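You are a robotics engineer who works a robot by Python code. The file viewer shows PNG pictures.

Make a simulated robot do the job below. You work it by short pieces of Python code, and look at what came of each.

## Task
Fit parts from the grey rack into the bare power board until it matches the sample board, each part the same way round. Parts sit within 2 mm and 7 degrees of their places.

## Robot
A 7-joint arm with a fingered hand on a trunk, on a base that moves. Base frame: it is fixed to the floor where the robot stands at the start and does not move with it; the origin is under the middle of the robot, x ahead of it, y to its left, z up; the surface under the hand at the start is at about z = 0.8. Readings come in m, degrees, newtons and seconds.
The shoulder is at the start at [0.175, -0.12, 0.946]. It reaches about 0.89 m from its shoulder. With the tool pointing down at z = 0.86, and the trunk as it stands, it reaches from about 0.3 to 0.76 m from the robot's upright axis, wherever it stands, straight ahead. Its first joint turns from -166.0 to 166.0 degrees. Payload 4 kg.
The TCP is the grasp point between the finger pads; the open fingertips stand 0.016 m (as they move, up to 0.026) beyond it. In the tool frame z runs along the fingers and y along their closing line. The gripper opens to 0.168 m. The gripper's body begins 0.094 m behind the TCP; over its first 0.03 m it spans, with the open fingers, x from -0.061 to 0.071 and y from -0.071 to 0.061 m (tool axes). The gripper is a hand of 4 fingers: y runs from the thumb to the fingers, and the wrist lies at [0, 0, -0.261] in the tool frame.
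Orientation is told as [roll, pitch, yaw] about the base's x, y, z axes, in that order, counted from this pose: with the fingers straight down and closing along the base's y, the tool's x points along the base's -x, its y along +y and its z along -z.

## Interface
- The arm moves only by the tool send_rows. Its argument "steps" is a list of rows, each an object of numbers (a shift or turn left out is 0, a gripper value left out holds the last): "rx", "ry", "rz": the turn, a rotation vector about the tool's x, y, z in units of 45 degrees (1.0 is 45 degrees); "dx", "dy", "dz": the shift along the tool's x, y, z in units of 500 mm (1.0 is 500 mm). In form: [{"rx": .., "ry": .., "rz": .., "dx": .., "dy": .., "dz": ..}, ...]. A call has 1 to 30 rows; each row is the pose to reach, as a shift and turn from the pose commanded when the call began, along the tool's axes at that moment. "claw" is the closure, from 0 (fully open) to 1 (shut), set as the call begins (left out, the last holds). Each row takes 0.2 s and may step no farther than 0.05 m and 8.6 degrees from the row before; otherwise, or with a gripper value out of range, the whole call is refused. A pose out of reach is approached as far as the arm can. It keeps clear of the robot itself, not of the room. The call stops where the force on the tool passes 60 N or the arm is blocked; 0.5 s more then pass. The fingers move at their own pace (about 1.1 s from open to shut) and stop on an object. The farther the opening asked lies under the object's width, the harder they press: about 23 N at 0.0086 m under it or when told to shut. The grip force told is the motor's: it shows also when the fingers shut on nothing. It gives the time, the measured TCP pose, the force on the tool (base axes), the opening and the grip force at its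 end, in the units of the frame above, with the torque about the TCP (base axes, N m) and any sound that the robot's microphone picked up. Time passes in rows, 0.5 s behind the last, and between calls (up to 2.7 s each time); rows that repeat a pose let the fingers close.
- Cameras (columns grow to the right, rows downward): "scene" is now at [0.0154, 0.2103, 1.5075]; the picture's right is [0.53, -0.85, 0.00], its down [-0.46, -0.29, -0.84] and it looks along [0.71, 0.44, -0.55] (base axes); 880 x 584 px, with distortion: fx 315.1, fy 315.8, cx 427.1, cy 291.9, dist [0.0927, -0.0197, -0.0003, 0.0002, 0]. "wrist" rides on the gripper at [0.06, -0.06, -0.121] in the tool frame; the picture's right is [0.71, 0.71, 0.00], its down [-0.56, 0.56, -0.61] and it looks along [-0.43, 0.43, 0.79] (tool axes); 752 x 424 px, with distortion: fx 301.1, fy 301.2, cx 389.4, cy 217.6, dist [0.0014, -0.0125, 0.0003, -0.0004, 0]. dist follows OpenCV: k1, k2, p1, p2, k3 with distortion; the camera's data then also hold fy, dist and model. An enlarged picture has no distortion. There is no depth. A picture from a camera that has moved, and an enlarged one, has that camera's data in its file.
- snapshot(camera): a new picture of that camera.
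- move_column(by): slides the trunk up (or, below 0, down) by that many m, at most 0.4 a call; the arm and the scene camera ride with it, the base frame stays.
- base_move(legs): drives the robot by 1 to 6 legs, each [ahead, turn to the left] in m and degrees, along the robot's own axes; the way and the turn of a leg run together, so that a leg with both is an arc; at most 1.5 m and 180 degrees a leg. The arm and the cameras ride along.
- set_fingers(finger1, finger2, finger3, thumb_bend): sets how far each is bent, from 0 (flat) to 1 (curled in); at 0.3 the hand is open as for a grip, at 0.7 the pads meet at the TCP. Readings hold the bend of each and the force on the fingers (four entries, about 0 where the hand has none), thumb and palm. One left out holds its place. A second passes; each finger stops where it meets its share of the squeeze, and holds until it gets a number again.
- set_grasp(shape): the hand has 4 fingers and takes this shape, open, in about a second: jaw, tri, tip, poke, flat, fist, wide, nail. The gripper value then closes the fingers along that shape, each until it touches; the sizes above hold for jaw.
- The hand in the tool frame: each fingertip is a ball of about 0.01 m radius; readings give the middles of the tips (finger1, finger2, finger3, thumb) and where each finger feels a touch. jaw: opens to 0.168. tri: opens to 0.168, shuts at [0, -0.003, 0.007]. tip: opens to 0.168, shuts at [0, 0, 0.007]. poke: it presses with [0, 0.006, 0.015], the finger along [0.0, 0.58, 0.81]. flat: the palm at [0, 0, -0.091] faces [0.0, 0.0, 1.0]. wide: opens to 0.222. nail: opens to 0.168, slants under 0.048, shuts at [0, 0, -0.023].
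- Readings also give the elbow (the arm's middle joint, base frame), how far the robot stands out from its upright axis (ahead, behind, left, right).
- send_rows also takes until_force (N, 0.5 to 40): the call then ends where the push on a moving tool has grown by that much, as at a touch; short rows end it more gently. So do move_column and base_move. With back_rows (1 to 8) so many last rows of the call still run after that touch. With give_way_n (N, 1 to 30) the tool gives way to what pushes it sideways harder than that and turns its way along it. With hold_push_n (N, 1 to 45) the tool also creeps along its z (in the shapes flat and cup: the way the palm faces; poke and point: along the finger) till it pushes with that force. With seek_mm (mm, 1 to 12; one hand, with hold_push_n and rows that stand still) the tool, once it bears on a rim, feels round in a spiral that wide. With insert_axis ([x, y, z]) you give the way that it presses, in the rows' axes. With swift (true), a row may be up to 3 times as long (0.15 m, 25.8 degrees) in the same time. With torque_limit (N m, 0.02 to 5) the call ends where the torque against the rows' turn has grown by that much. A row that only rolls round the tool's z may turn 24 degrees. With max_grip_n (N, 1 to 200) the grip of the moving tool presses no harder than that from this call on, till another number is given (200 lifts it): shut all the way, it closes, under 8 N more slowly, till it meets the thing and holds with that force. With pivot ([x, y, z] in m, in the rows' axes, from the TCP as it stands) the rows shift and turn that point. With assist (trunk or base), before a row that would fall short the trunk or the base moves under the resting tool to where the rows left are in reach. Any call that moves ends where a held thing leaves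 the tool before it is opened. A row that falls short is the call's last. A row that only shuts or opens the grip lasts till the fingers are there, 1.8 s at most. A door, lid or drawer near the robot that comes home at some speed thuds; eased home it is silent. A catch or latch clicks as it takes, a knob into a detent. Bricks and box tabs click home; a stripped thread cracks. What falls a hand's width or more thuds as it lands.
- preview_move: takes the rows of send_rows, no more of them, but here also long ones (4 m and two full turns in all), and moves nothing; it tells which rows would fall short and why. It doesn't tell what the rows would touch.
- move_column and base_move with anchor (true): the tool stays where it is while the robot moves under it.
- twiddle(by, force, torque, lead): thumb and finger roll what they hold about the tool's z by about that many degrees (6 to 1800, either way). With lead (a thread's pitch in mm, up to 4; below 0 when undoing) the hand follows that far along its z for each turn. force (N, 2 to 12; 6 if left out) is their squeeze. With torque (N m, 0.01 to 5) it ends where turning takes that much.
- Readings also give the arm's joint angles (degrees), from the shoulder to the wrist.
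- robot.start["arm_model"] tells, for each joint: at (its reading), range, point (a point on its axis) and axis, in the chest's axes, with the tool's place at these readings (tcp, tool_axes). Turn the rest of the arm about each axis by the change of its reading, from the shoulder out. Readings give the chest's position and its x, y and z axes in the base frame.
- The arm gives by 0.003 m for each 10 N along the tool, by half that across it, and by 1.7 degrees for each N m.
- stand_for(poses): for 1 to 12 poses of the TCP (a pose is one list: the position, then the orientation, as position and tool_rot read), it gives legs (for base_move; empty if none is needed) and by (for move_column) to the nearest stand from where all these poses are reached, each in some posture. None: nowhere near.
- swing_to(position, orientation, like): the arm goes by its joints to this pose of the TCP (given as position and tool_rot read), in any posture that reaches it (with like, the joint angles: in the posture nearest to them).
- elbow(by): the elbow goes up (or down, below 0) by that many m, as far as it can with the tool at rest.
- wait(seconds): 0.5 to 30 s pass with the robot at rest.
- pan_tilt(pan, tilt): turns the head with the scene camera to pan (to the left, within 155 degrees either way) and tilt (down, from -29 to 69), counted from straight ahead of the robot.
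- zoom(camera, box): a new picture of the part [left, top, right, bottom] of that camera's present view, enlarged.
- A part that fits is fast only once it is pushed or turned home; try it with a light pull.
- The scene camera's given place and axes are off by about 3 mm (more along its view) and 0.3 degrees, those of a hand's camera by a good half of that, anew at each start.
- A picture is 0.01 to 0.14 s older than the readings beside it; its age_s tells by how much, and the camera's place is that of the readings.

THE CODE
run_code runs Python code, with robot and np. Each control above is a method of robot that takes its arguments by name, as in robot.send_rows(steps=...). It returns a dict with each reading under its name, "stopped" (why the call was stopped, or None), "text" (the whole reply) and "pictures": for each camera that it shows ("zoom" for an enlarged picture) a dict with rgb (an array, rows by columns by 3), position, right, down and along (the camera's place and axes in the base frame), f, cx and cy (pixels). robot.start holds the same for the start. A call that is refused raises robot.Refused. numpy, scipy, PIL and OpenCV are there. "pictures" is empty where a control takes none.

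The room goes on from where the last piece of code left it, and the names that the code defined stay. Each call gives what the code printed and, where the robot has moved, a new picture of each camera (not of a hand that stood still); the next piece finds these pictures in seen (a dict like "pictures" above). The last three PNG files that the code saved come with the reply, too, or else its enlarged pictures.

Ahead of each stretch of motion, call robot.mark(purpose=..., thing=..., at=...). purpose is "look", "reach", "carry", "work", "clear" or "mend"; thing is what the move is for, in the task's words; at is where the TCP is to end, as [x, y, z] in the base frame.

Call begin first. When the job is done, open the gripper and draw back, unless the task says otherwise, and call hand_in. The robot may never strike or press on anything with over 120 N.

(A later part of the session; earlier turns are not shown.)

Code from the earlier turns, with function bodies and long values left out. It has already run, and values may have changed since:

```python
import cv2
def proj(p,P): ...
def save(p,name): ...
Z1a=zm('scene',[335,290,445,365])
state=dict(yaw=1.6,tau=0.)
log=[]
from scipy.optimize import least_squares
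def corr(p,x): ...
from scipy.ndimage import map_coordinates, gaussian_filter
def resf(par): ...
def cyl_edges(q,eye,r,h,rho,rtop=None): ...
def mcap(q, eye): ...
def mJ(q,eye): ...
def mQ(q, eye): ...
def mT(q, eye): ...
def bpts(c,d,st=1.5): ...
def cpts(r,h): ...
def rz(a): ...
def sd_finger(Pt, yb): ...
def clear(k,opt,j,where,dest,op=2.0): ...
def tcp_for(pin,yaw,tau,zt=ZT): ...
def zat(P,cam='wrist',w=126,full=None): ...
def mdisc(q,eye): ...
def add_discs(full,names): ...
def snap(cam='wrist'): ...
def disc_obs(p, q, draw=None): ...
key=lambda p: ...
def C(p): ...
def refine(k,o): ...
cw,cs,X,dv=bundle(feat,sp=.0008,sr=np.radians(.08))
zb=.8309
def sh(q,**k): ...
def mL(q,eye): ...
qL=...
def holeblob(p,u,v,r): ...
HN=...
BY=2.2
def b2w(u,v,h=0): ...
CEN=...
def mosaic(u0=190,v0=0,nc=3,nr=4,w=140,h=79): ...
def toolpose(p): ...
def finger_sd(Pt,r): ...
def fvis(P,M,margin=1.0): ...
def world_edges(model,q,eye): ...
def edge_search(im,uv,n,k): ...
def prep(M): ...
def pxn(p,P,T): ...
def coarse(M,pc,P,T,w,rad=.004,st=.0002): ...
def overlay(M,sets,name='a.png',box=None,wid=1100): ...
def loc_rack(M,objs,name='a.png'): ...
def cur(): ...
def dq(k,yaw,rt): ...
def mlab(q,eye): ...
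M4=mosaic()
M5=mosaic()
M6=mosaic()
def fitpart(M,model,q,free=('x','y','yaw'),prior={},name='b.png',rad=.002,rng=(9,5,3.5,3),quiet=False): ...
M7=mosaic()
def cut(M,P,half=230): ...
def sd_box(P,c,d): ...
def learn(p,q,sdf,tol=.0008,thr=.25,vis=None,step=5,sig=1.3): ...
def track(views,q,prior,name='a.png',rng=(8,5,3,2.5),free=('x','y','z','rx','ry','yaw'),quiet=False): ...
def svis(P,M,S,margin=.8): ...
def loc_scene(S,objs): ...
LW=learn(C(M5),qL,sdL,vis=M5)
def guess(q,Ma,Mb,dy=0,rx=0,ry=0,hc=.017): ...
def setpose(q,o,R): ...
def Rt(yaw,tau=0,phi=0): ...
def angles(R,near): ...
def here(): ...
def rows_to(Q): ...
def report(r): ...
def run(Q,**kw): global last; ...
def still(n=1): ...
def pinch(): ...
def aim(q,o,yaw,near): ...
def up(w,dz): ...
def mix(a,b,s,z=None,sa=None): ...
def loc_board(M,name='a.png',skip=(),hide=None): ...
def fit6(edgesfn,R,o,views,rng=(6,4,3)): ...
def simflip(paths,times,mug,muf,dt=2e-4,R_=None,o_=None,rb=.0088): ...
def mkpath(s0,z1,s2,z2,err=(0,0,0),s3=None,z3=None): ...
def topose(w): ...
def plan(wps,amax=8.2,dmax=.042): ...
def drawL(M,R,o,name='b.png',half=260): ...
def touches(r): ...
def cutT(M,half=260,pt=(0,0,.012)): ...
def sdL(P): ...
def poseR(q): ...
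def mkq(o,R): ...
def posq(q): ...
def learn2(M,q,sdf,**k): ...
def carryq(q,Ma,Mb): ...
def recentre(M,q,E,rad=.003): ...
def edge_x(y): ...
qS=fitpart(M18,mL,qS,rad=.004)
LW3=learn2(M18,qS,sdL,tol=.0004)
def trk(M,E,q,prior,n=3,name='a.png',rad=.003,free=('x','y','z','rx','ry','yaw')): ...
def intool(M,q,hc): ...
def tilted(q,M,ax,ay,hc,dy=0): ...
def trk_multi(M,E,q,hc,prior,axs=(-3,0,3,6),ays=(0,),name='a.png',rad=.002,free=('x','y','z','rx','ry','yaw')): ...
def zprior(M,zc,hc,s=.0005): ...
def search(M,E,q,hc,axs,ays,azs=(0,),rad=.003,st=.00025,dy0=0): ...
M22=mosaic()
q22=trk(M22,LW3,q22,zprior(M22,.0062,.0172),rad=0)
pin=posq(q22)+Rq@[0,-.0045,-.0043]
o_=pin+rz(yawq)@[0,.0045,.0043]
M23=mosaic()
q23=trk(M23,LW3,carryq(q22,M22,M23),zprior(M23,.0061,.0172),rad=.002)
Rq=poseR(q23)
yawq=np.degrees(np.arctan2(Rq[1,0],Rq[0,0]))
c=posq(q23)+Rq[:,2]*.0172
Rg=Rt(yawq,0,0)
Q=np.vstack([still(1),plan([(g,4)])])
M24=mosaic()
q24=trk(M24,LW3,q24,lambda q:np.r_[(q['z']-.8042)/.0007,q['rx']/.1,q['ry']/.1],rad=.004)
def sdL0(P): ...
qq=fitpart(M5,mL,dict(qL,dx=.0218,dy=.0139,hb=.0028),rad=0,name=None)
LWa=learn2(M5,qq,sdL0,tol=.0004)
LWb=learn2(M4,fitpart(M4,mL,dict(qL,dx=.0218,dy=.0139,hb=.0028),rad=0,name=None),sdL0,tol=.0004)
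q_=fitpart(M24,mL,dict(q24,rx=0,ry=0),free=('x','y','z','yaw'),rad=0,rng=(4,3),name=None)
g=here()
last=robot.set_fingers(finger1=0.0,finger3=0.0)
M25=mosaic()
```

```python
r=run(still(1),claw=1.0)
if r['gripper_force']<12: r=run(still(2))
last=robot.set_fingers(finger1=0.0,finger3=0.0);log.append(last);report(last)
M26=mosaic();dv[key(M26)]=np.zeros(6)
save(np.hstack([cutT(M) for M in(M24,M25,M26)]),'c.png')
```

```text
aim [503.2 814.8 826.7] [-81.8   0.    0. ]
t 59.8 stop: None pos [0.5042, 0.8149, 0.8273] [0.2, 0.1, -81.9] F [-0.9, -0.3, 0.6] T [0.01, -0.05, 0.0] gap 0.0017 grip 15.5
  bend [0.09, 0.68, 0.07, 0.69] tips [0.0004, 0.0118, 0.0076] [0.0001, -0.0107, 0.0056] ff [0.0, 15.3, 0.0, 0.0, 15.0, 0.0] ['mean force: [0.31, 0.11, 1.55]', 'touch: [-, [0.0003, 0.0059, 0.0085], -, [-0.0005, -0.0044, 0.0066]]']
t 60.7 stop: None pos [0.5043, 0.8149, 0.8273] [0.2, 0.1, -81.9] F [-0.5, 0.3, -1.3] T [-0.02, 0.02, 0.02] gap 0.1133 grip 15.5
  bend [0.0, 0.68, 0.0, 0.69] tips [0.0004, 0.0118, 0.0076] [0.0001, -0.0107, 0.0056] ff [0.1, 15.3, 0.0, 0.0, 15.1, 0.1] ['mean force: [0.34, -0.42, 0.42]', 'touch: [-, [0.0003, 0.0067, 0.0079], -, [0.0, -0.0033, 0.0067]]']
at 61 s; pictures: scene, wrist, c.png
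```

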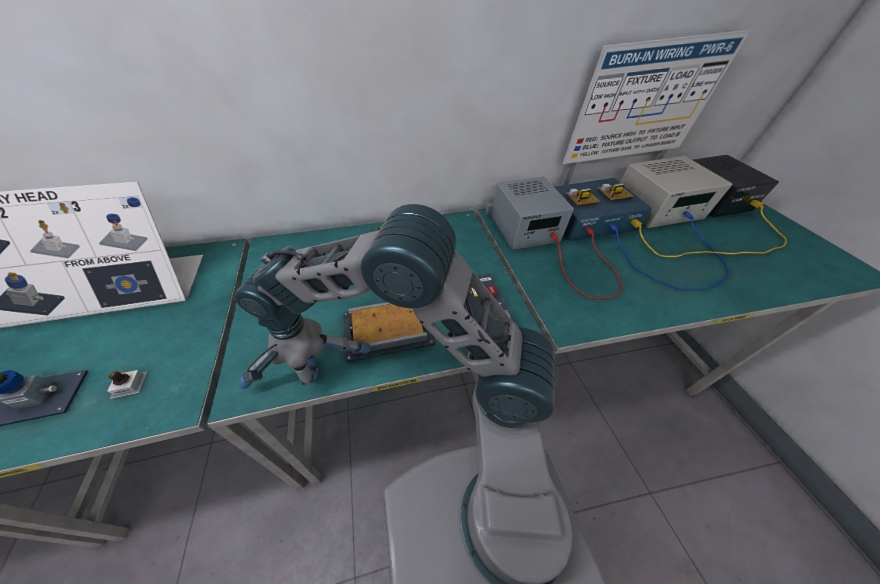

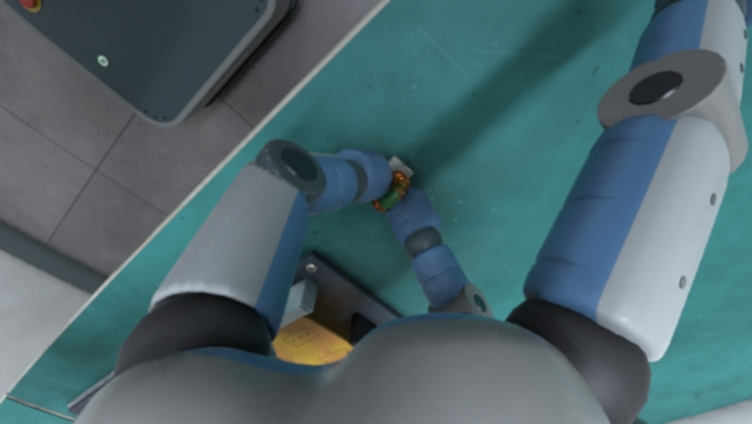

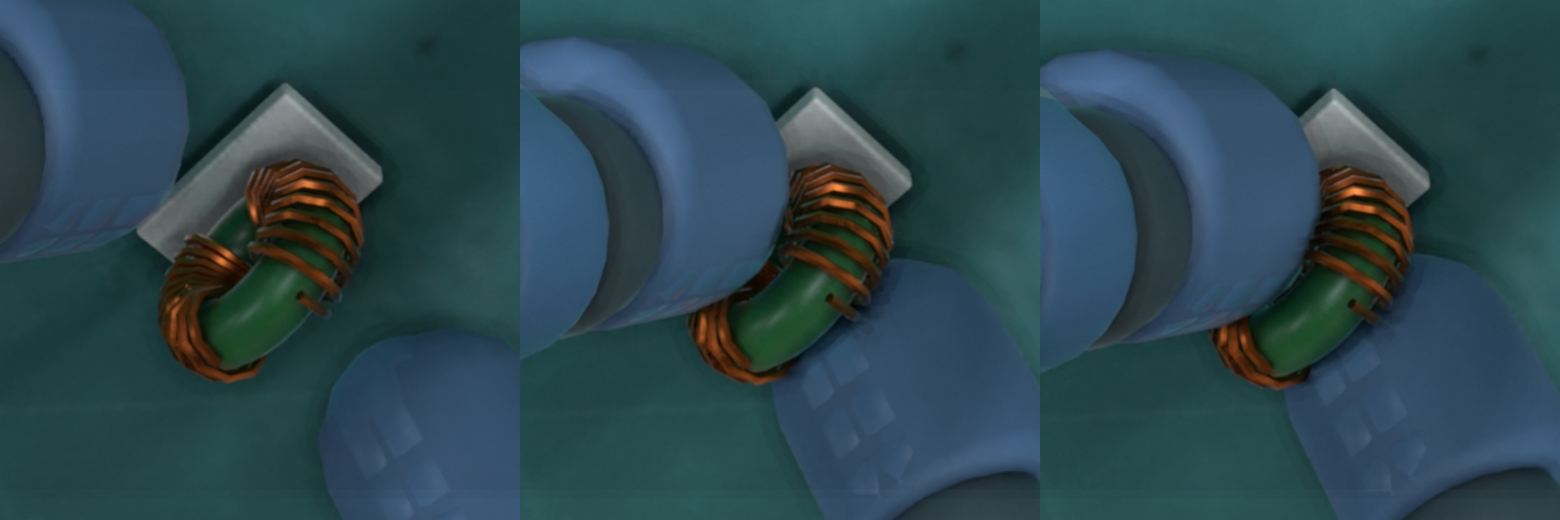

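```python
q24=trk(M24,LWa,q24,lambda q:np.r_[q['rx']/.05,q['ry']/.05],rad=.001,name=None)
o,R=toolpose(M24);q24b=fitpart(M24,mL,dict(q24,z=q24['z'],rx=0,ry=0),rad=0,rng=(4,3),name=None);LW4=learn2(M24,q24b,sdL0,tol=.0004)
robot.mark(purpose='carry',thing='choke L1',at=[0.633,0.699,0.855])
h=here();r=run(plan([(up(h,.012),4)]))
M27=mosaic();dv[key(M27)]=np.zeros(6)
for M_ in(M26,M27):
    q27=search(M_,LW4,carryq(q24b,M24,M_),.0172,np.arange(-3,12,1.),(-1,0,1),dy0=.0015);q27=trk(M_,LW4,q27,zprior(M_,.006,.0172),rad=0);intool(M_,q27,.0172)
```

```text
track {'x': (503.63, 0.08), 'y': (815.47, 0.06), 'z': (803.51, 0.16), 'rx': (-0.01, 0.04), 'ry': (0.02, 0.04), 'yaw': (-80.63, 0.13)} n [975] med px 0.27
part {'x': (503.57, 0.05), 'y': (815.42, 0.03), 'yaw': (-80.66, 0.4)} n 27 med px 0.2
rows 4 max step mm 4.1 deg 0.0
aim [503.2 814.8 838.7] [-81.8   0.    0. ]
t 61.8 stop: None pos [0.5037, 0.8138, 0.8383] [0.2, 0.1, -81.9] F [0.5, -0.9, -0.3] T [-0.02, 0.01, 0.0] gap 0.1133 grip 15.5
  bend [0.0, 0.68, 0.0, 0.69] tips [0.0004, 0.0118, 0.0076] [0.0002, -0.012, 0.0064] ff [0.1, 15.1, 0.1, 0.0, 15.1, 0.1] ['touch: [-, [0.0002, 0.0056, 0.0078], -, [-0.0003, -0.0037, 0.007]]']
[(196.1, 0.0, 0.0, 0.0), (187.1, 1.0, 0.0, 0.0), (185.9, 0.0, -1.0, 0.0), (183.0, -1.0, 0.0, 0.0)]
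track {'x': (502.17, 0.09), 'y': (815.03, 0.05), 'z': (805.43, 0.17), 'rx': (-0.1, 0.08), 'ry': (0.66, 0.14), 'yaw': (-0.24, 0.2)} n [670] med px 0.24
in tool: centre [0.72 0.24 5.99] up axis (deg) [0.05 0.83]
[(205.1, 0.0, 0.0, 0.0), (201.4, 1.0, 0.0, 0.0), (196.4, 0.0, -1.0, 0.0), (193.1, 1.0, -1.0, 0.0)]
track {'x': (504.11, 0.09), 'y': (814.49, 0.05), 'z': (816.36, 0.16), 'rx': (-0.1, 0.09), 'ry': (0.84, 0.14), 'yaw': (-0.15, 0.19)} n [732] med px 0.25
in tool: centre [0.72 0.25 6.  ] up axis (deg) [0.03 1.01]
at 62 s; pictures: scene, wrist, a.png
```

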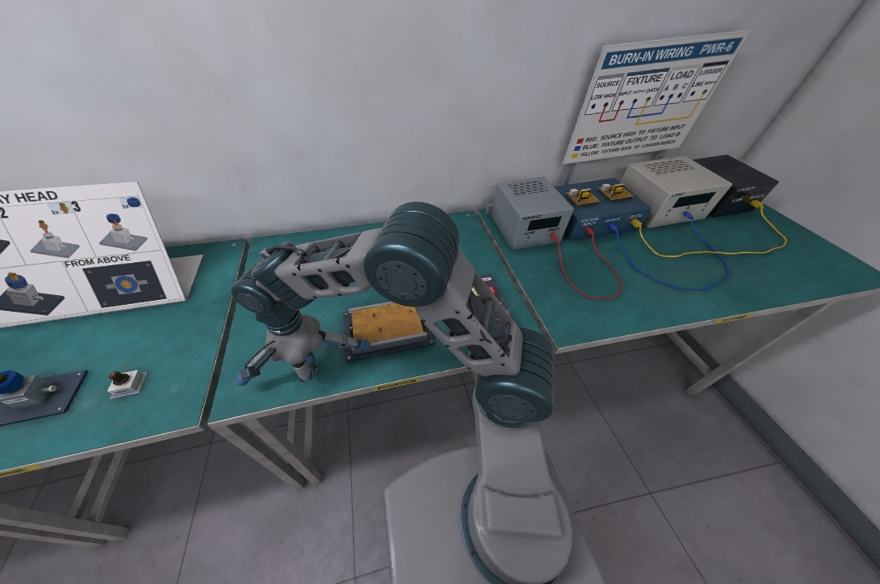

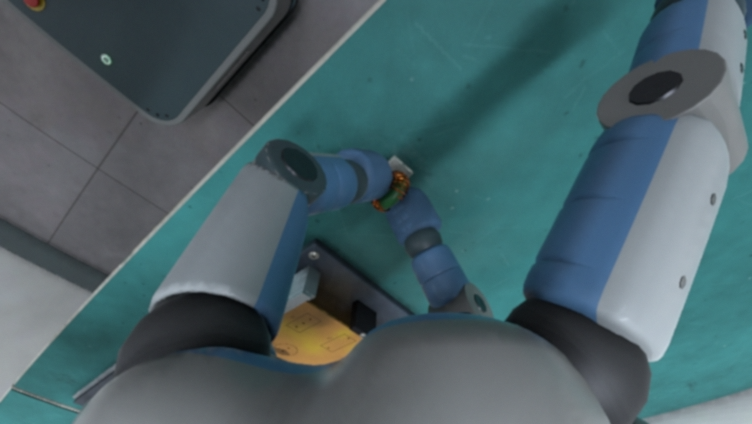

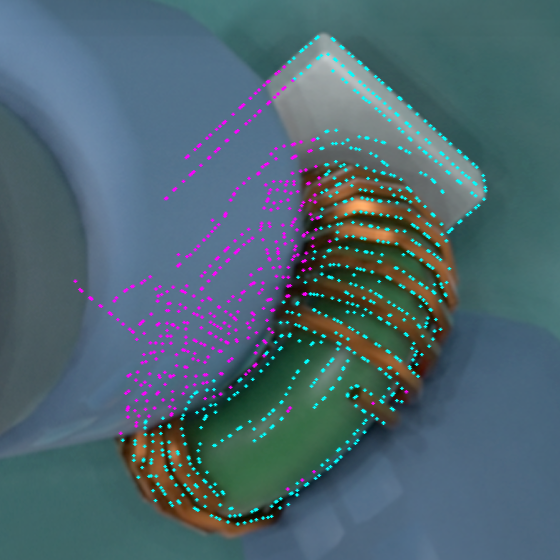

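```python
state['p']=toolpose(M27)[0];h=here()
g=aim(q27,b2w(*CEN['L1'],9),2.2-90,-88)
Q=plan([(mix(h,g,.15,h[2]+.030),3),(mix(h,g,.93,g[2]+.013),5),(g,4)])
r=run(Q)
M28=mosaic(nr=5);loc_board(M28)
q28=trk(M28,LW4,carryq(q27,M27,M28),zprior(M28,.006,.0172),rad=.001,name='b.png');intool(M28,q28,.0172)
def err(q,tgt,yaw):
    R=poseR(q);e=(posq(q)+R@[0,0,-.0043]-tgt)*1e3;y=np.degrees(np.arctan2(R[1,0],R[0,0]))-yaw
    print('pin centre minus target mm',e.round(2),'yaw err',round((y+180)%360-180,2),'lean',np.degrees(R[:2,2]).round(2))
err(q28,b2w(*CEN['L1']),-87.8)
```

```text
rows 12 max step mm 35.7 deg 1.4
aim [632.7 697.8 863.1] [-88.7  -0.1  -0.9]
t 64.7 stop: None pos [0.632, 0.6968, 0.8615] [0.8, -0.1, -88.7] F [0.3, -0.6, -1.0] T [-0.01, -0.03, -0.02] gap 0.1133 grip 15.3
  bend [0.0, 0.68, 0.0, 0.69] tips [0.0004, 0.0118, 0.0076] [0.0002, -0.0108, 0.0059] ff [0.1, 15.0, 0.0, 0.0, 14.9, 0.0] ['touch: [-, [0.0004, 0.0059, 0.008], -, [0.0005, -0.0042, 0.0065]]']
board: shift [ 1.4   0.28 -1.16] rot [ 0.01  0.02 -0.01] sd [0.21 0.21 0.23] n 5 / 9 rms px 0.33 TCP [634.06 696.9  862.95] [-88.84  -0.17  -0.78]
track {'x': (634.32, 0.09), 'y': (697.52, 0.06), 'z': (839.56, 0.18), 'rx': (-0.01, 0.09), 'ry': (0.37, 0.15), 'yaw': (-0.09, 0.21)} n [669] med px 0.24
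in tool: centre [0.69 0.36 6.19] up axis (deg) [0.03 1.38]
pin centre minus target mm [ 1.27 -1.03  4.36] yaw err -0.07 lean [0.6  0.21]
at 65 s; pictures: scene, wrist, a.png, b.png
```

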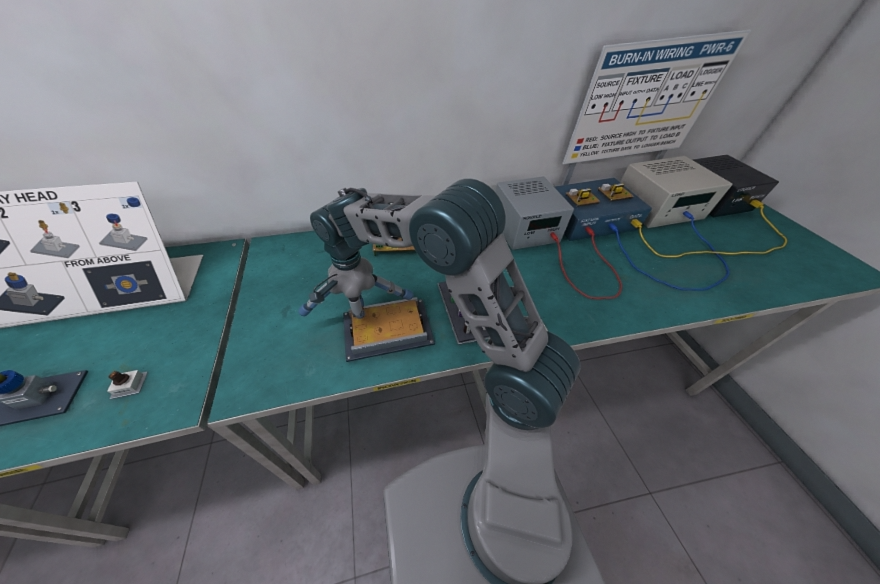

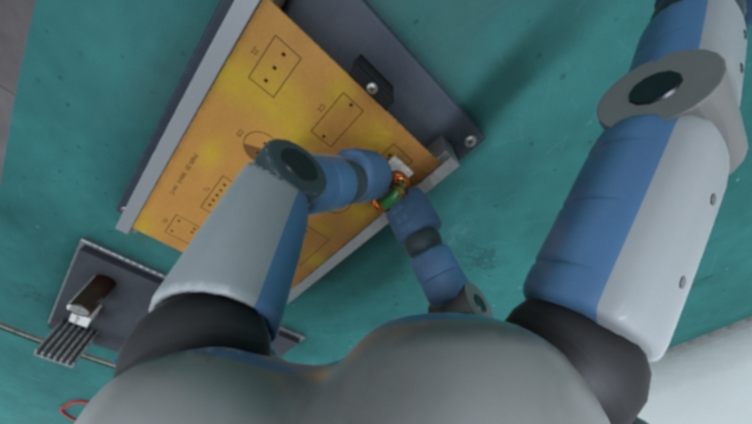

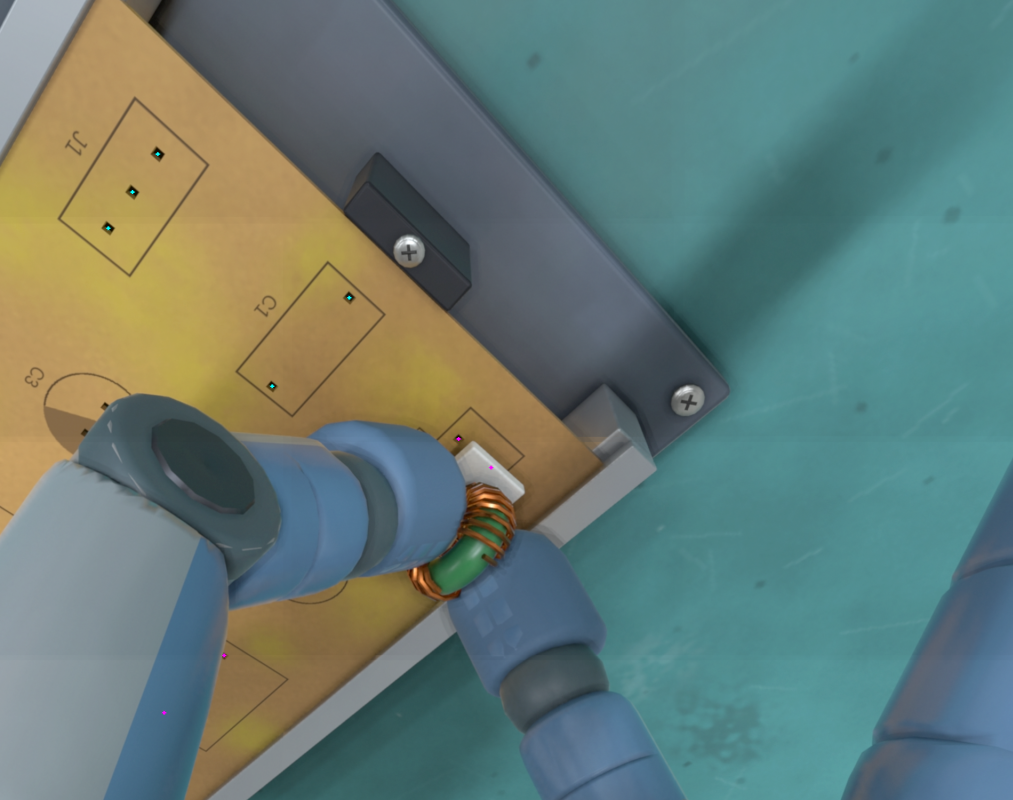

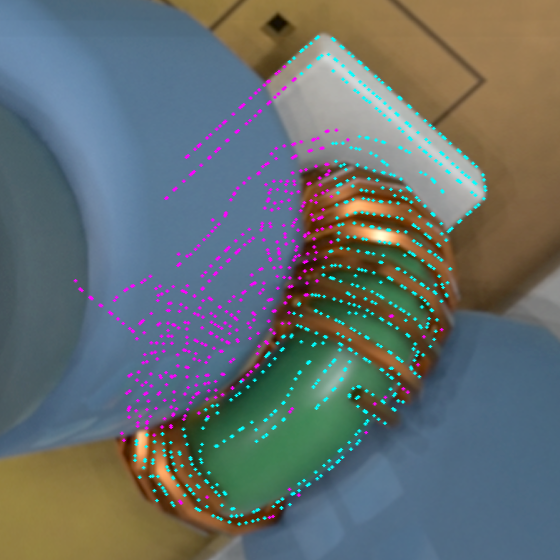

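```python
def ridge(p,uv,n,k,wd):
    if '_g' not in p: p['_g']=cv2.GaussianBlur(np.log(p['rgb'][...,0].astype(np.float32)+8),(0,0),.9)
    g=p['_g'];s=np.arange(-k-wd,k+wd+.01,.25);t=np.stack([n[:,1],-n[:,0]],1);a=0
    for off in(-3,-1.5,0,1.5,3):
        G=uv[:,None]+n[:,None]*s[None,:,None]+off*t[:,None];a=a+map_coordinates(g,[G[...,1],G[...,0]],order=1,mode='nearest')/5
    j=int(wd*4);d=np.minimum(a[:,:-2*j],a[:,2*j:])-a[:,j:-j];d2=(a[:,:-2*j]+a[:,2*j:])/2-a[:,j:-j];i=d2.argmax(1);ss=s[j:-j];st=d[np.arange(len(i)),i]
    return uv+n*ss[i][:,None],(i>0)&(i<len(ss)-1)&(st>.06)
RECT=dict(L1=[39.5,61.5,7.4,11.4],C1=[2.5,61.5,6.4,13.4],J1=[-33.5,61.5,6.5,11.9],T1=[-11.5,-24.5,13.4,15.4],K1=[-25.5,-66.5,8.15,9.9],Q1=[38.5,-24.5,10.9,17.4])
CIRC=dict(C2=[32.5,21.5,9.4],C3=[-17.5,21.5,9.4],C4=[26.5,-68.5,6.9]);CDIR=dict(C2=90,C3=-90,C4=180)
def outl(k,v=None):
    if k in RECT:
        u,w,a,b=RECT[k] if v is None else v;P=[];T=[]
        for s in(-1,1):
            for t in np.linspace(-.85,.85,9): P+=[(u+s*a,w+t*b),(u+t*a,w+s*b)];T+=[(0,1,0),(1,0,0)]
    else:
        u,w,r_=CIRC[k] if v is None else v;an=np.radians(CDIR[k]+np.linspace(75,285,16));P=[(u+r_*np.cos(a),w+r_*np.sin(a)) for a in an];T=[(-np.sin(a),np.cos(a),0) for a in an]
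    return np.array([b2w(*p) for p in P]),np.array(T,float)@rz(BY).T
for k in list(RECT)+list(CIRC):
    D=RECT if k in RECT else CIRC;pc=C(Z1a)
    for rg in(3,2):
        P,T=outl(k);uv,n=pxn(pc,P,T);m,ok=ridge(Z1a,uv,n,rg,2.5)
        s=least_squares(lambda v:((proj(pc,outl(k,v)[0])-m)*n).sum(1)*ok,D[k],loss='cauchy',f_scale=.5);v=s.x;old=D[k];D[k]=list(v)
    print(k,v.round(2),ok.sum())
```

```text
L1 [39.49 61.42  7.38 11.36] 36
C1 [ 2.52 61.44  6.38 13.37] 36
J1 [-33.39  61.47   6.57  11.87] 36
T1 [-11.54 -24.54  13.36  15.36] 36
K1 [-25.47 -66.53   8.07   9.85] 36
Q1 [ 38.44 -24.56  10.86  17.37] 33
C2 [32.46 21.41  9.31] 16
C3 [-17.47  21.43   9.35] 16
C4 [ 26.45 -68.54   6.78] 16
at 65 s; pictures: none, as the robot has not moved
```

```python
RECT=dict(L1=[39.5,61.5,7.38,11.38],C1=[2.5,61.5,6.38,13.38],J1=[-33.45,61.5,6.57,11.88],T1=[-11.5,-24.5,13.38,15.38],K1=[-25.5,-66.5,8.1,9.88],Q1=[38.5,-24.5,10.88,17.38])
CIRC=dict(C2=[32.5,21.5,9.35],C3=[-17.5,21.5,9.35],C4=[26.5,-68.5,6.82])
placed={}
def loc_board(M,name='a.png',held=None):
    kk=key(M);dv[kk]=np.zeros(6);H,Wd=M['rgb'].shape[:2];keys=[k for k in HN if k not in placed]
    def vis(P,mg):
        uv=proj(C(M),P);ok=(uv[:,0]>40)&(uv[:,1]>40)&(uv[:,0]<Wd-40)&(uv[:,1]<H-40)&fvis(P,M,mg)
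        e=C(M)['position'];d=e-P;d/=np.linalg.norm(d,axis=1)[:,None];G=P[:,None]+d[:,None]*np.arange(0,.075,.001)[None,:,None]
        for sdf,q in list(placed.values())+([held] if held else []): ok&=sdf((G-posq(q))@poseR(q)).min(1)>.001
        return ok
    P=np.array([b2w(*h_) for k in keys for h_ in HN[k]]);P=P[vis(P,1.0)]
    L=[outl(k) for k in keys];PL,TL=np.vstack([l[0] for l in L]),np.vstack([l[1] for l in L]);ok=vis(PL,1.0);PL,TL=PL[ok],TL[ok]
    g=np.log(M['rgb'][...,0].astype(np.float32)+8);dog=cv2.GaussianBlur(g,(0,0),14)-cv2.GaussianBlur(g,(0,0),3.5);dl=cv2.GaussianBlur(g,(0,0),6)-cv2.GaussianBlur(g,(0,0),1.6)
    PA=np.vstack([P,PL]);uv=proj(C(M),PA);jx=(proj(C(M),PA+[1e-3,0,0])-uv)*1e3;jy=(proj(C(M),PA+[0,1e-3,0])-uv)*1e3;best=(-9,0,0);nh=len(P)
    for dx in np.arange(-.0045,.0046,.00015):
        for dy in np.arange(-.0045,.0046,.00015):
            u=np.round(uv+jx*dx+jy*dy).astype(int);b_,a_=u[:,1].clip(0,H-1),u[:,0].clip(0,Wd-1);sc=np.clip(dog[b_[:nh],a_[:nh]],0,.6).sum()+2*np.clip(dl[b_[nh:],a_[nh:]],0,.12).sum()
            if sc>best[0]:best=(sc,dx,dy)
    A=np.array([M['right'],M['down'],M['along']]).T;dv[kk][:3]=-A.T@[best[1],best[2],0]
    for it in range(4):
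        uv=proj(C(M),P) if nh else np.zeros((0,2));rr=(1600/((P-M['position'])@M['along'])*.0014).astype(int) if nh else [];m=[holeblob(M,*a,int(r_)) for a,r_ in zip(uv,rr)]
        m=np.array([a if a is not None else (0,0) for a in m]).reshape(-1,2);ww=(np.linalg.norm(m-uv,axis=1)<(9,5,3,2.5)[it])&(dog[m[:,1].astype(int),m[:,0].astype(int)]>.15)
        ul,n=pxn(C(M),PL,TL);ml,wl=ridge(M,ul,n,(8,5,3,2)[it],4)
        def f(x):
            pc=corr(M,cw+x);return np.r_[((proj(pc,P)-m)*ww[:,None]).ravel()/.8 if nh else [],((proj(pc,PL)-ml)*n).sum(1)*wl/1.0,x[:3]/.0015,x[3:]/np.radians(.07)]
        s=least_squares(f,dv[kk],x_scale=1e-3,loss='cauchy',f_scale=1.2);dv[kk]=s.x
    sd=np.sqrt(np.diag(np.linalg.inv(s.jac.T@s.jac)));o,R=toolpose(M);state['p']=o;ul=proj(C(M),PL);uv=proj(C(M),P) if nh else np.zeros((0,2))
    print('board: rot',np.degrees(s.x[3:]).round(2),'sd',(sd[:3]*1e3).round(2),'holes',ww.sum(),'/',nh,'lines',wl.sum(),'/',len(wl),'med px',np.median(np.abs(((ul-ml)*n).sum(1)[wl])).round(2),'TCP',(o*1e3).round(2),angles(R,state['a'][0]).round(2))
    if name: overlay(M,[(np.vstack([uv[ww],ul[wl]]),(0,255,255)),(np.vstack([uv[~ww],ul[~wl],[[0,0]]]),(255,0,255))],name,box=[100,0,2100,1500])
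loc_board(M28,held=(sdL0,q28))
q28=trk(M28,LW4,carryq(q27,M27,M28),zprior(M28,.006,.0172),rad=.001,name=None);intool(M28,q28,.0172);err(q28,b2w(*CEN['L1']),-87.8)
S28=zat(state['p']-[0,0,.02],cam='scene',w=50);save(S28,'b.png')
```

```text
board: rot [ 0.03  0.08 -0.06] sd [0.29 0.14 0.09] holes 6 / 8 lines 96 / 111 med px 0.01 TCP [634.1  696.99 862.84] [-88.77  -0.14  -0.78]
track {'x': (634.36, 0.09), 'y': (697.62, 0.06), 'z': (839.45, 0.18), 'rx': (-0.01, 0.09), 'ry': (0.37, 0.15), 'yaw': (-0.09, 0.21)} n [669] med px 0.24
in tool: centre [0.69 0.36 6.19] up axis (deg) [0.03 1.38]
pin centre minus target mm [ 1.31 -0.93  4.25] yaw err -0.0 lean [0.6  0.19]
at 65 s; pictures: a.png, b.png
```

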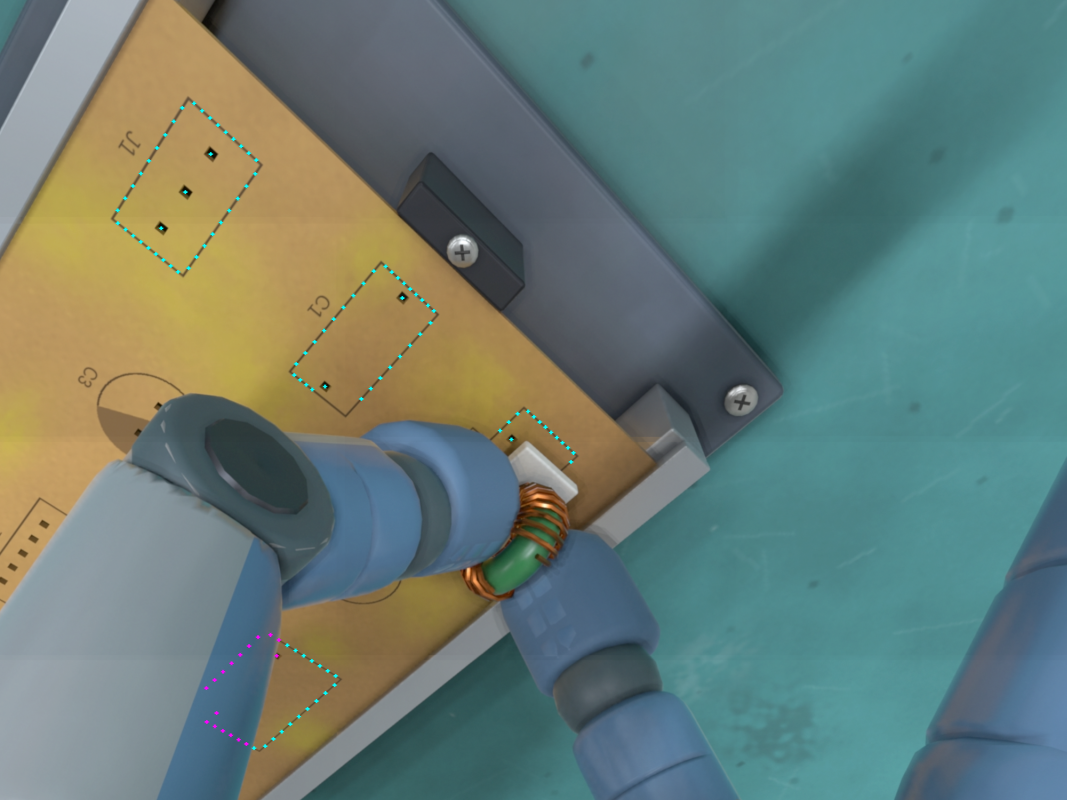

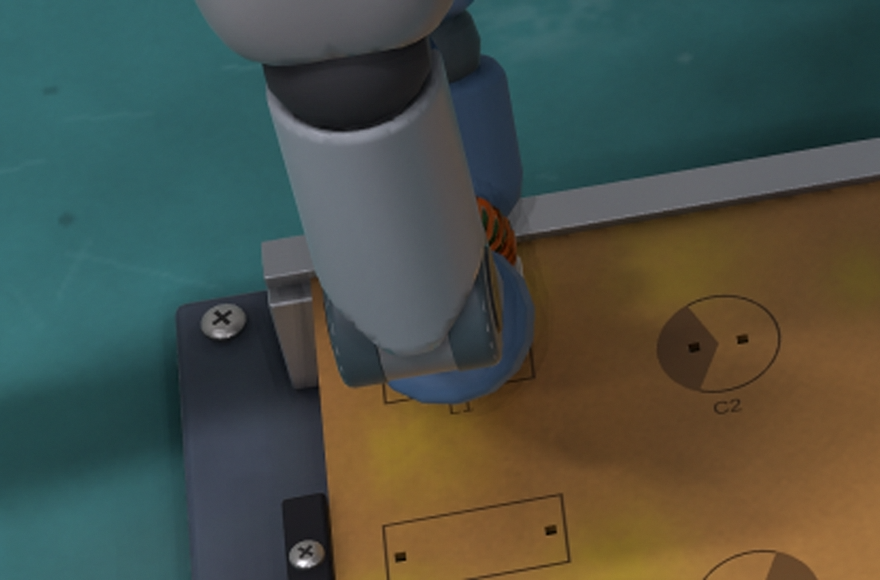

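```python
g=aim(q28,b2w(*CEN['L1'],5.4),-87.8,-88)
r=run(plan([(g,3)]))
M29=mosaic(nr=4);loc_board(M29,held=(sdL0,carryq(q28,M28,M29) if key(M29) in dv else dict(q28,z=q28['z']-.003)),name=None)
q29=trk(M29,LW4,carryq(q28,M28,M29),zprior(M29,.006,.0172),rad=.0006,name='b.png');intool(M29,q29,.0172);err(q29,b2w(*CEN['L1']),-87.8)
```

```text
rows 3 max step mm 1.8 deg 0.3
aim [632.5 697.8 859.7] [-88.7   0.1  -1.5]
t 65.5 stop: None pos [0.6322, 0.6991, 0.8602] [1.4, 0.2, -88.8] F [-0.2, 0.3, -0.2] T [-0.02, -0.05, 0.0] gap 0.1133 grip 15.1
  bend [0.0, 0.68, 0.0, 0.69] tips [0.0004, 0.0118, 0.0076] [0.0002, -0.0108, 0.0059] ff [0.0, 14.9, 0.0, 0.0, 15.0, 0.1] ['touch: [-, [0.0002, 0.0058, 0.0073], -, [0.0, -0.0037, 0.0064]]']
board: rot [ 0.    0.03 -0.06] sd [0.19 0.15 0.08] holes 4 / 7 lines 94 / 110 med px 0.01 TCP [632.35 698.88 860.06] [-88.79   0.23  -1.37]
track {'x': (632.85, 0.09), 'y': (699.67, 0.06), 'z': (836.66, 0.18), 'rx': (0.01, 0.09), 'ry': (-0.01, 0.15), 'yaw': (0.0, 0.21)} n [669] med px 0.25
in tool: centre [0.69 0.37 6.21] up axis (deg) [0.02 1.37]
pin centre minus target mm [-0.15  1.15  1.46] yaw err -0.02 lean [ 0.01 -0.22]
at 66 s; pictures: scene, wrist, b.png
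```

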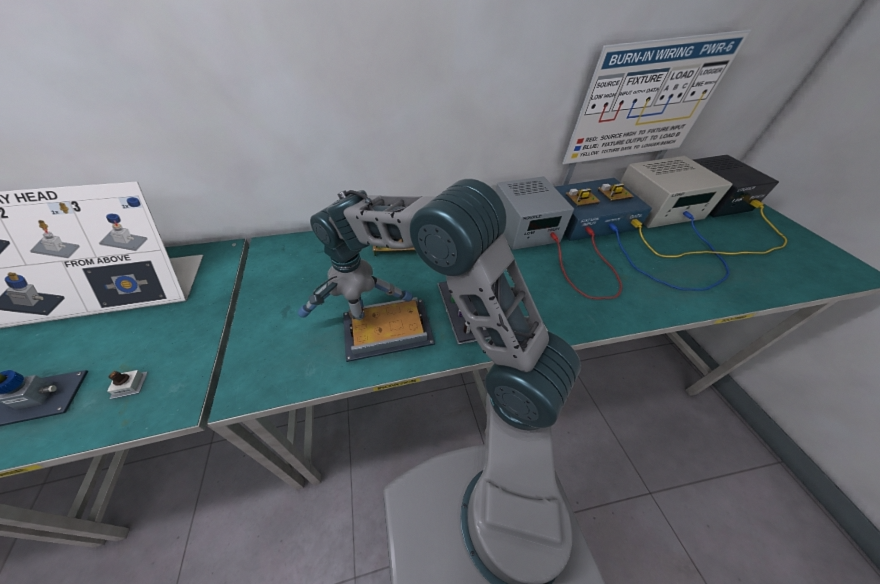

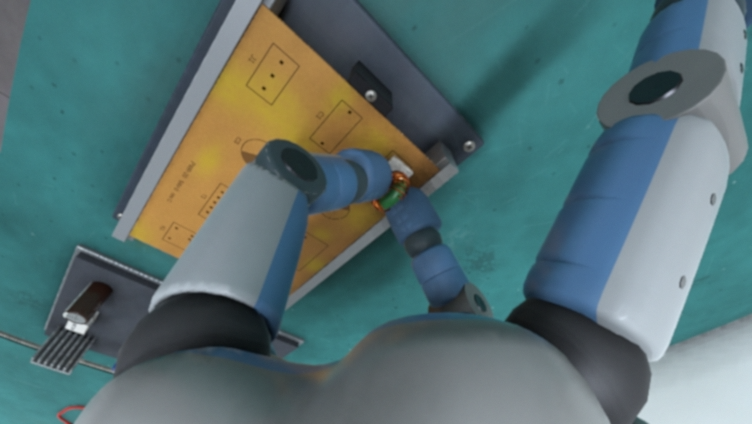

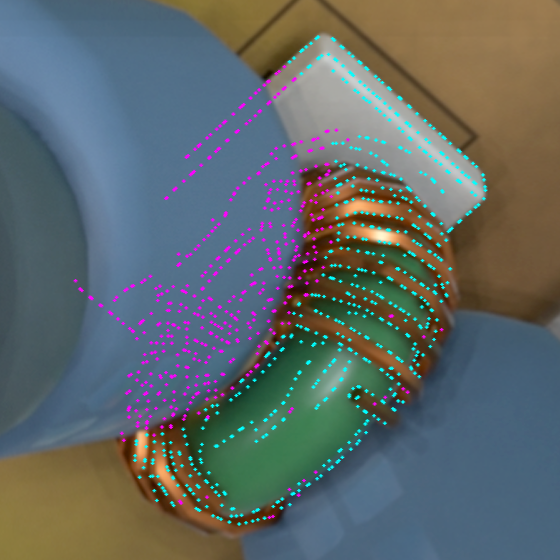

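```python
def hover(M,q,E,k,yaw,hgt,hc,zc,sdf,n=2,near=None,tgt=None,rot=True):
    g=aim(q,b2w(*(tgt or CEN[k]),hgt),yaw,state['a'][0])
    if not rot: g=np.r_[state['p']+b2w(*(tgt or CEN[k]),hgt)-posq(q),state['a']]
    run(np.vstack([plan([(g,n)]),[g]]))
    Mn=mosaic();dv[key(Mn)]=np.zeros(6);loc_board(Mn,held=(sdf,carryq(q,M,Mn)),name=None)
    qn=trk(Mn,E,carryq(q,M,Mn),zprior(Mn,zc,hc),rad=.0006,name='b.png');intool(Mn,qn,hc);err(qn,b2w(*(tgt or CEN[k])),yaw);return Mn,qn
M30,q30=hover(M29,q29,LW4,'L1',-87.8,5.0,.0172,.006,sdL0,rot=False)
```

```text
rows 2 max step mm 0.7 deg 0.0
aim [632.5 697.7 859.3] [-88.7   0.1  -1.5]
t 66.2 stop: None pos [0.6307, 0.6977, 0.8577] [1.4, 0.2, -88.8] F [-1.0, 0.1, 0.5] T [0.01, 0.0, 0.01] gap 0.1133 grip 14.4
  bend [0.0, 0.68, 0.0, 0.69] tips [0.0004, 0.0118, 0.0076] [0.0002, -0.0108, 0.0059] ff [0.0, 15.0, 0.0, 0.0, 15.1, 0.0] ['touch: [-, [-0.0002, 0.0058, 0.0084], -, [-0.0002, -0.004, 0.0066]]']
board: rot [-0.08 -0.04  0.03] sd [0.2  0.18 0.08] holes 5 / 6 lines 87 / 100 med px 0.23 TCP [632.2  698.03 858.82] [-88.79   0.26  -1.37]
track {'x': (632.7, 0.09), 'y': (698.82, 0.06), 'z': (835.43, 0.18), 'rx': (-0.02, 0.09), 'ry': (0.02, 0.15), 'yaw': (-0.02, 0.21)} n [668] med px 0.25
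in tool: centre [0.69 0.37 6.21] up axis (deg) [0.03 1.39]
pin centre minus target mm [-0.3   0.31  0.23] yaw err -0.05 lean [ 0.03 -0.23]
at 66 s; pictures: scene, wrist, b.png
```

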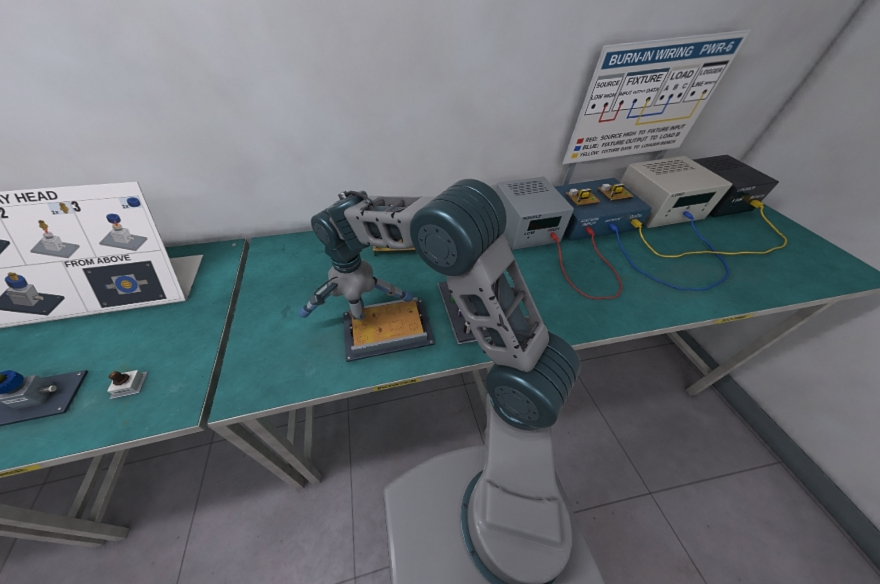

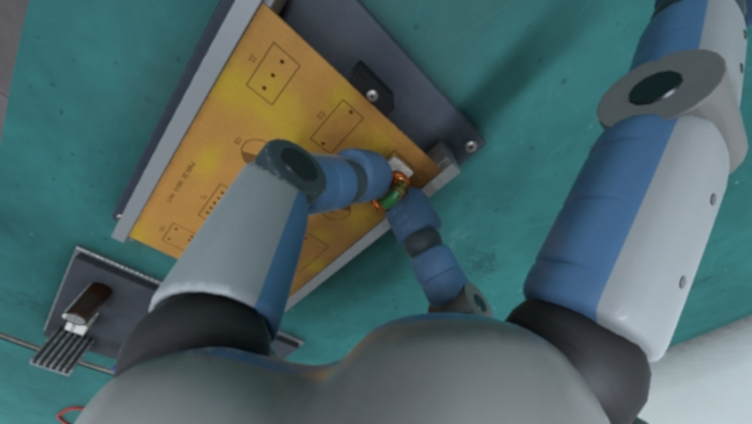

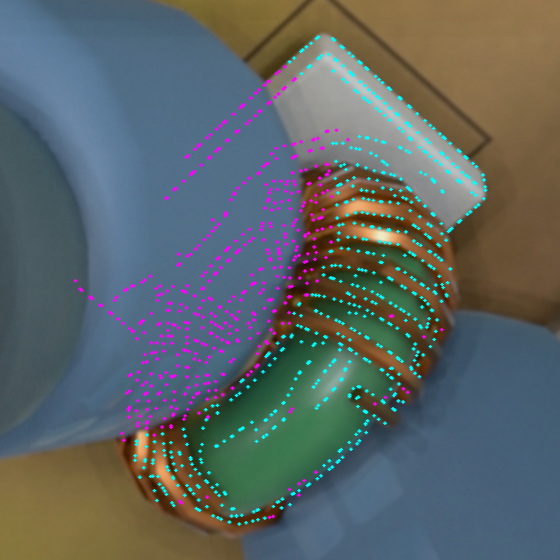

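```python
def insert(M,q,E,k,yaw,hc,zc,sdf,F=4,over=1.2,tgt=None,first=None):
    T=b2w(*(tgt or CEN[k]));R=poseR(q);pin=posq(q)+R@[0,0,-.0043];e=T-pin;h=here()
    g0=h.copy();g0[:2]+=e[:2];g0[2]+=min(0,e[2]+.0003);g=g0.copy();g[2]=h[2]+e[2]-.0043-over/1e3
    run(np.vstack([[g0],[mix(g0,g,s) for s in np.linspace(0,1,6)[1:]]]),until_force=F)
    Mn=mosaic();dv[key(Mn)]=np.zeros(6);loc_board(Mn,held=(sdf,carryq(q,M,Mn)),name=None)
    qn=trk(Mn,E,carryq(q,M,Mn),zprior(Mn,zc,hc),rad=.001,name='b.png');intool(Mn,qn,hc);err(qn,T,yaw);print('body bottom over board mm',round((posq(qn)[2]-zb)*1e3,2));return Mn,qn
M31,q31=insert(M30,q30,LW4,'L1',-87.8,.0172,.006,sdL0)
```

```text
aim [632.5 697.7 853.1] [-88.7   0.1  -1.5]
t 68.3 stop: stopped in row 6: the force on the tool changed by as much as was asked; the commanded pose now lies on the row's line, as far along as the tool got pos [0.6301, 0.697, 0.8542] [1.4, 0.2, -88.8] F [-0.3, 0.4, 1.3] T [0.03, -0.02, 0.02] gap 0.1133 grip 15.3
  bend [0.0, 0.68, 0.0, 0.69] tips [0.0004, 0.0118, 0.0076] [0.0002, -0.0108, 0.0059] ff [0.0, 15.6, 0.1, 0.0, 15.7, 0.0] ['touch: [-, [-0.0004, 0.0055, 0.0086], -, [-0.0006, -0.0032, 0.0068]]', "stopped in row 6: the force on the tool changed by as much as was asked; the commanded pose now lies on the row's line, as far along as the tool got"]
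board: rot [-0.04  0.1  -0.15] sd [0.34 0.16 0.11] holes 5 / 7 lines 86 / 99 med px 0.21 TCP [632.55 697.82 854.46] [-88.67   0.2   -1.33]
track {'x': (633.08, 0.09), 'y': (698.5, 0.06), 'z': (831.16, 0.18), 'rx': (-0.24, 0.09), 'ry': (-0.29, 0.16), 'yaw': (0.07, 0.22)} n [663] med px 0.25
in tool: centre [0.67 0.34 6.11] up axis (deg) [0.28 1.11]
pin centre minus target mm [ 0.09 -0.04 -4.04] yaw err 0.15 lean [-0.21  0.07]
body bottom over board mm 0.26
at 68 s; pictures: scene, wrist, b.png
```

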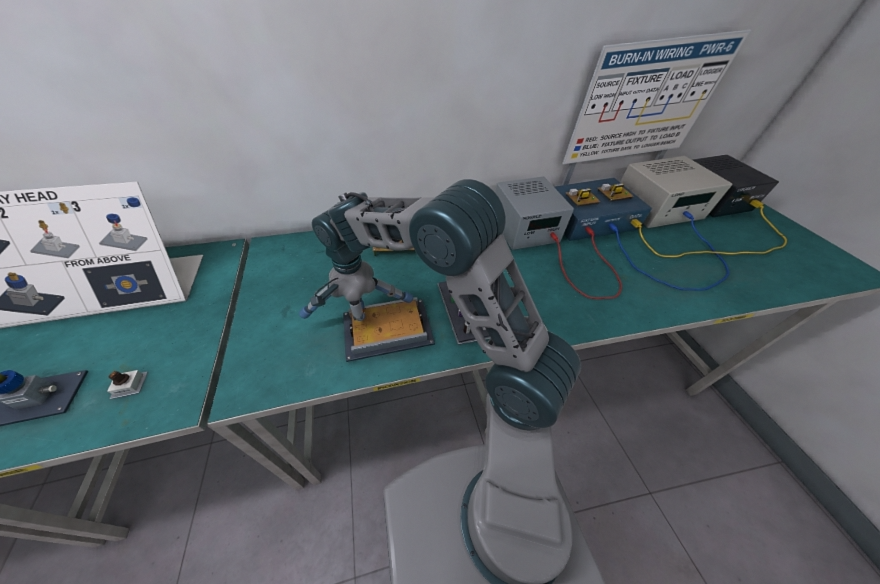

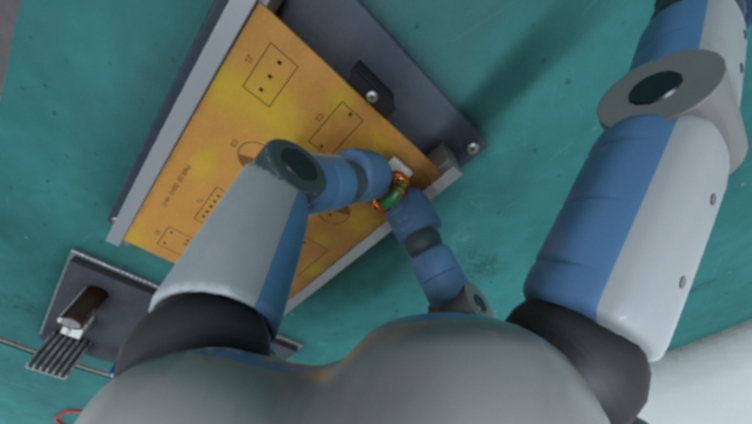

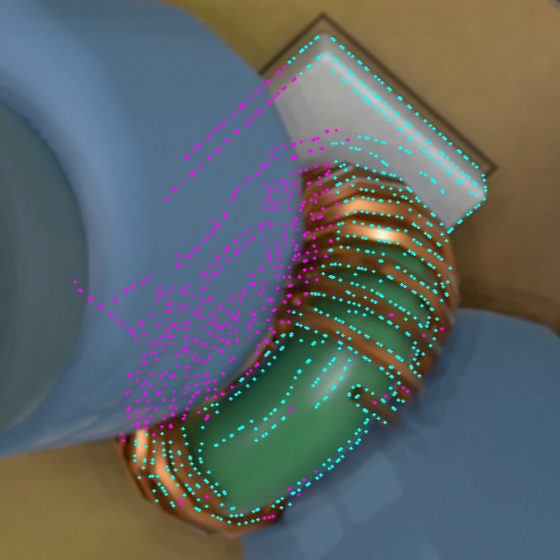

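```python
robot.mark(purpose='work',thing='press choke L1 home',at=[float(v) for v in state['p']])
h=here();r=run(np.array([up(h,-d) for d in(.001,.002,.003,.004)]),until_force=8)
print(r['text'])
M32=mosaic();dv[key(M32)]=np.zeros(6);loc_board(M32,held=(sdL0,q31),name=None)
q32=trk(M32,LW4,q31,lambda q:(q['z']-zb)/.001,rad=.001,name='b.png');intool(M32,q32,.0172);err(q32,b2w(*CEN['L1']),-87.8);print((posq(q32)[2]-zb)*1e3)
```

```text
aim [632.6 697.8 850.5] [-88.7   0.1  -1.5]
t 69.2 stop: None pos [0.63, 0.6971, 0.8537] [1.5, 0.3, -88.8] F [0.3, 0.1, 7.1] T [0.0, -0.02, 0.02] gap 0.1133 grip 17.1
  bend [0.0, 0.68, 0.0, 0.69] tips [0.0004, 0.0118, 0.0076] [0.0002, -0.0108, 0.0059] ff [0.0, 17.0, 0.1, 0.0, 17.3, 0.0] ['touch: [-, [-0.0003, 0.0058, 0.0079], -, [0.0005, -0.0032, 0.0071]]']
time: 69.2
position: [0.63, 0.6971, 0.8537]
tool_rot: [1.5, 0.3, -88.8]
ft_force: [0.3, 0.1, 7.1]
ft_torque: [0.0, -0.02, 0.02]
finger_gap: 0.1133
gripper_force: 17.1
shape: fingers
bend: [0.0, 0.68, 0.0, 0.69]
finger forces: [0.0, 17.0, 0.1, 0.0, 17.3, 0.0]
fingertips: [[0.1258, 0.0001, -0.0145], [0.0004, 0.0118, 0.0076], [-0.1258, -0.0001, -0.0152], [0.0002, -0.0108, 0.0059]]
touch: [-, [-0.0003, 0.0058, 0.0079], -, [0.0005, -0.0032, 0.0071]]
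joint angles: [23.3, -63.9, 29.2, 92.3, 1.3, 57.2, 40.0]
elbow: [0.4282, 0.5204, 1.2324]
joints allow a turn about the tool's z of: [130.0, -210.0]
trunk travel left (down, up): [-0.506, 0.084]
robot x, y, heading: [0.0982, 0.4717, 1.6]
stands out: [0.601, 0.255, 0.349, 0.267]
chest position: [0.0962, 0.4739, 1.0213]
chest axes: [[0.9996, 0.0276, 0.0005], [-0.0276, 0.9996, 0.0001], [-0.0005, -0.0002, 1.0]]
head pan, tilt: [-12.1, 48.1]
board: rot [ 0.02  0.06 -0.14] sd [0.27 0.15 0.09] holes 5 / 7 lines 85 / 98 med px 0.23 TCP [632.43 697.88 853.99] [-88.69   0.29  -1.5 ]
track {'x': (633.07, 0.09), 'y': (698.54, 0.06), 'z': (831.09, 0.18), 'rx': (-0.2, 0.09), 'ry': (-0.5, 0.15), 'yaw': (0.02, 0.21)} n [683] med px 0.24
in tool: centre [0.63 0.38 5.71] up axis (deg) [0.33 1.07]
pin centre minus target mm [ 0.09  0.   -4.11] yaw err 0.1 lean [-0.43  0.03]
0.19053182083150766
at 69 s; pictures: scene, wrist, b.png
```

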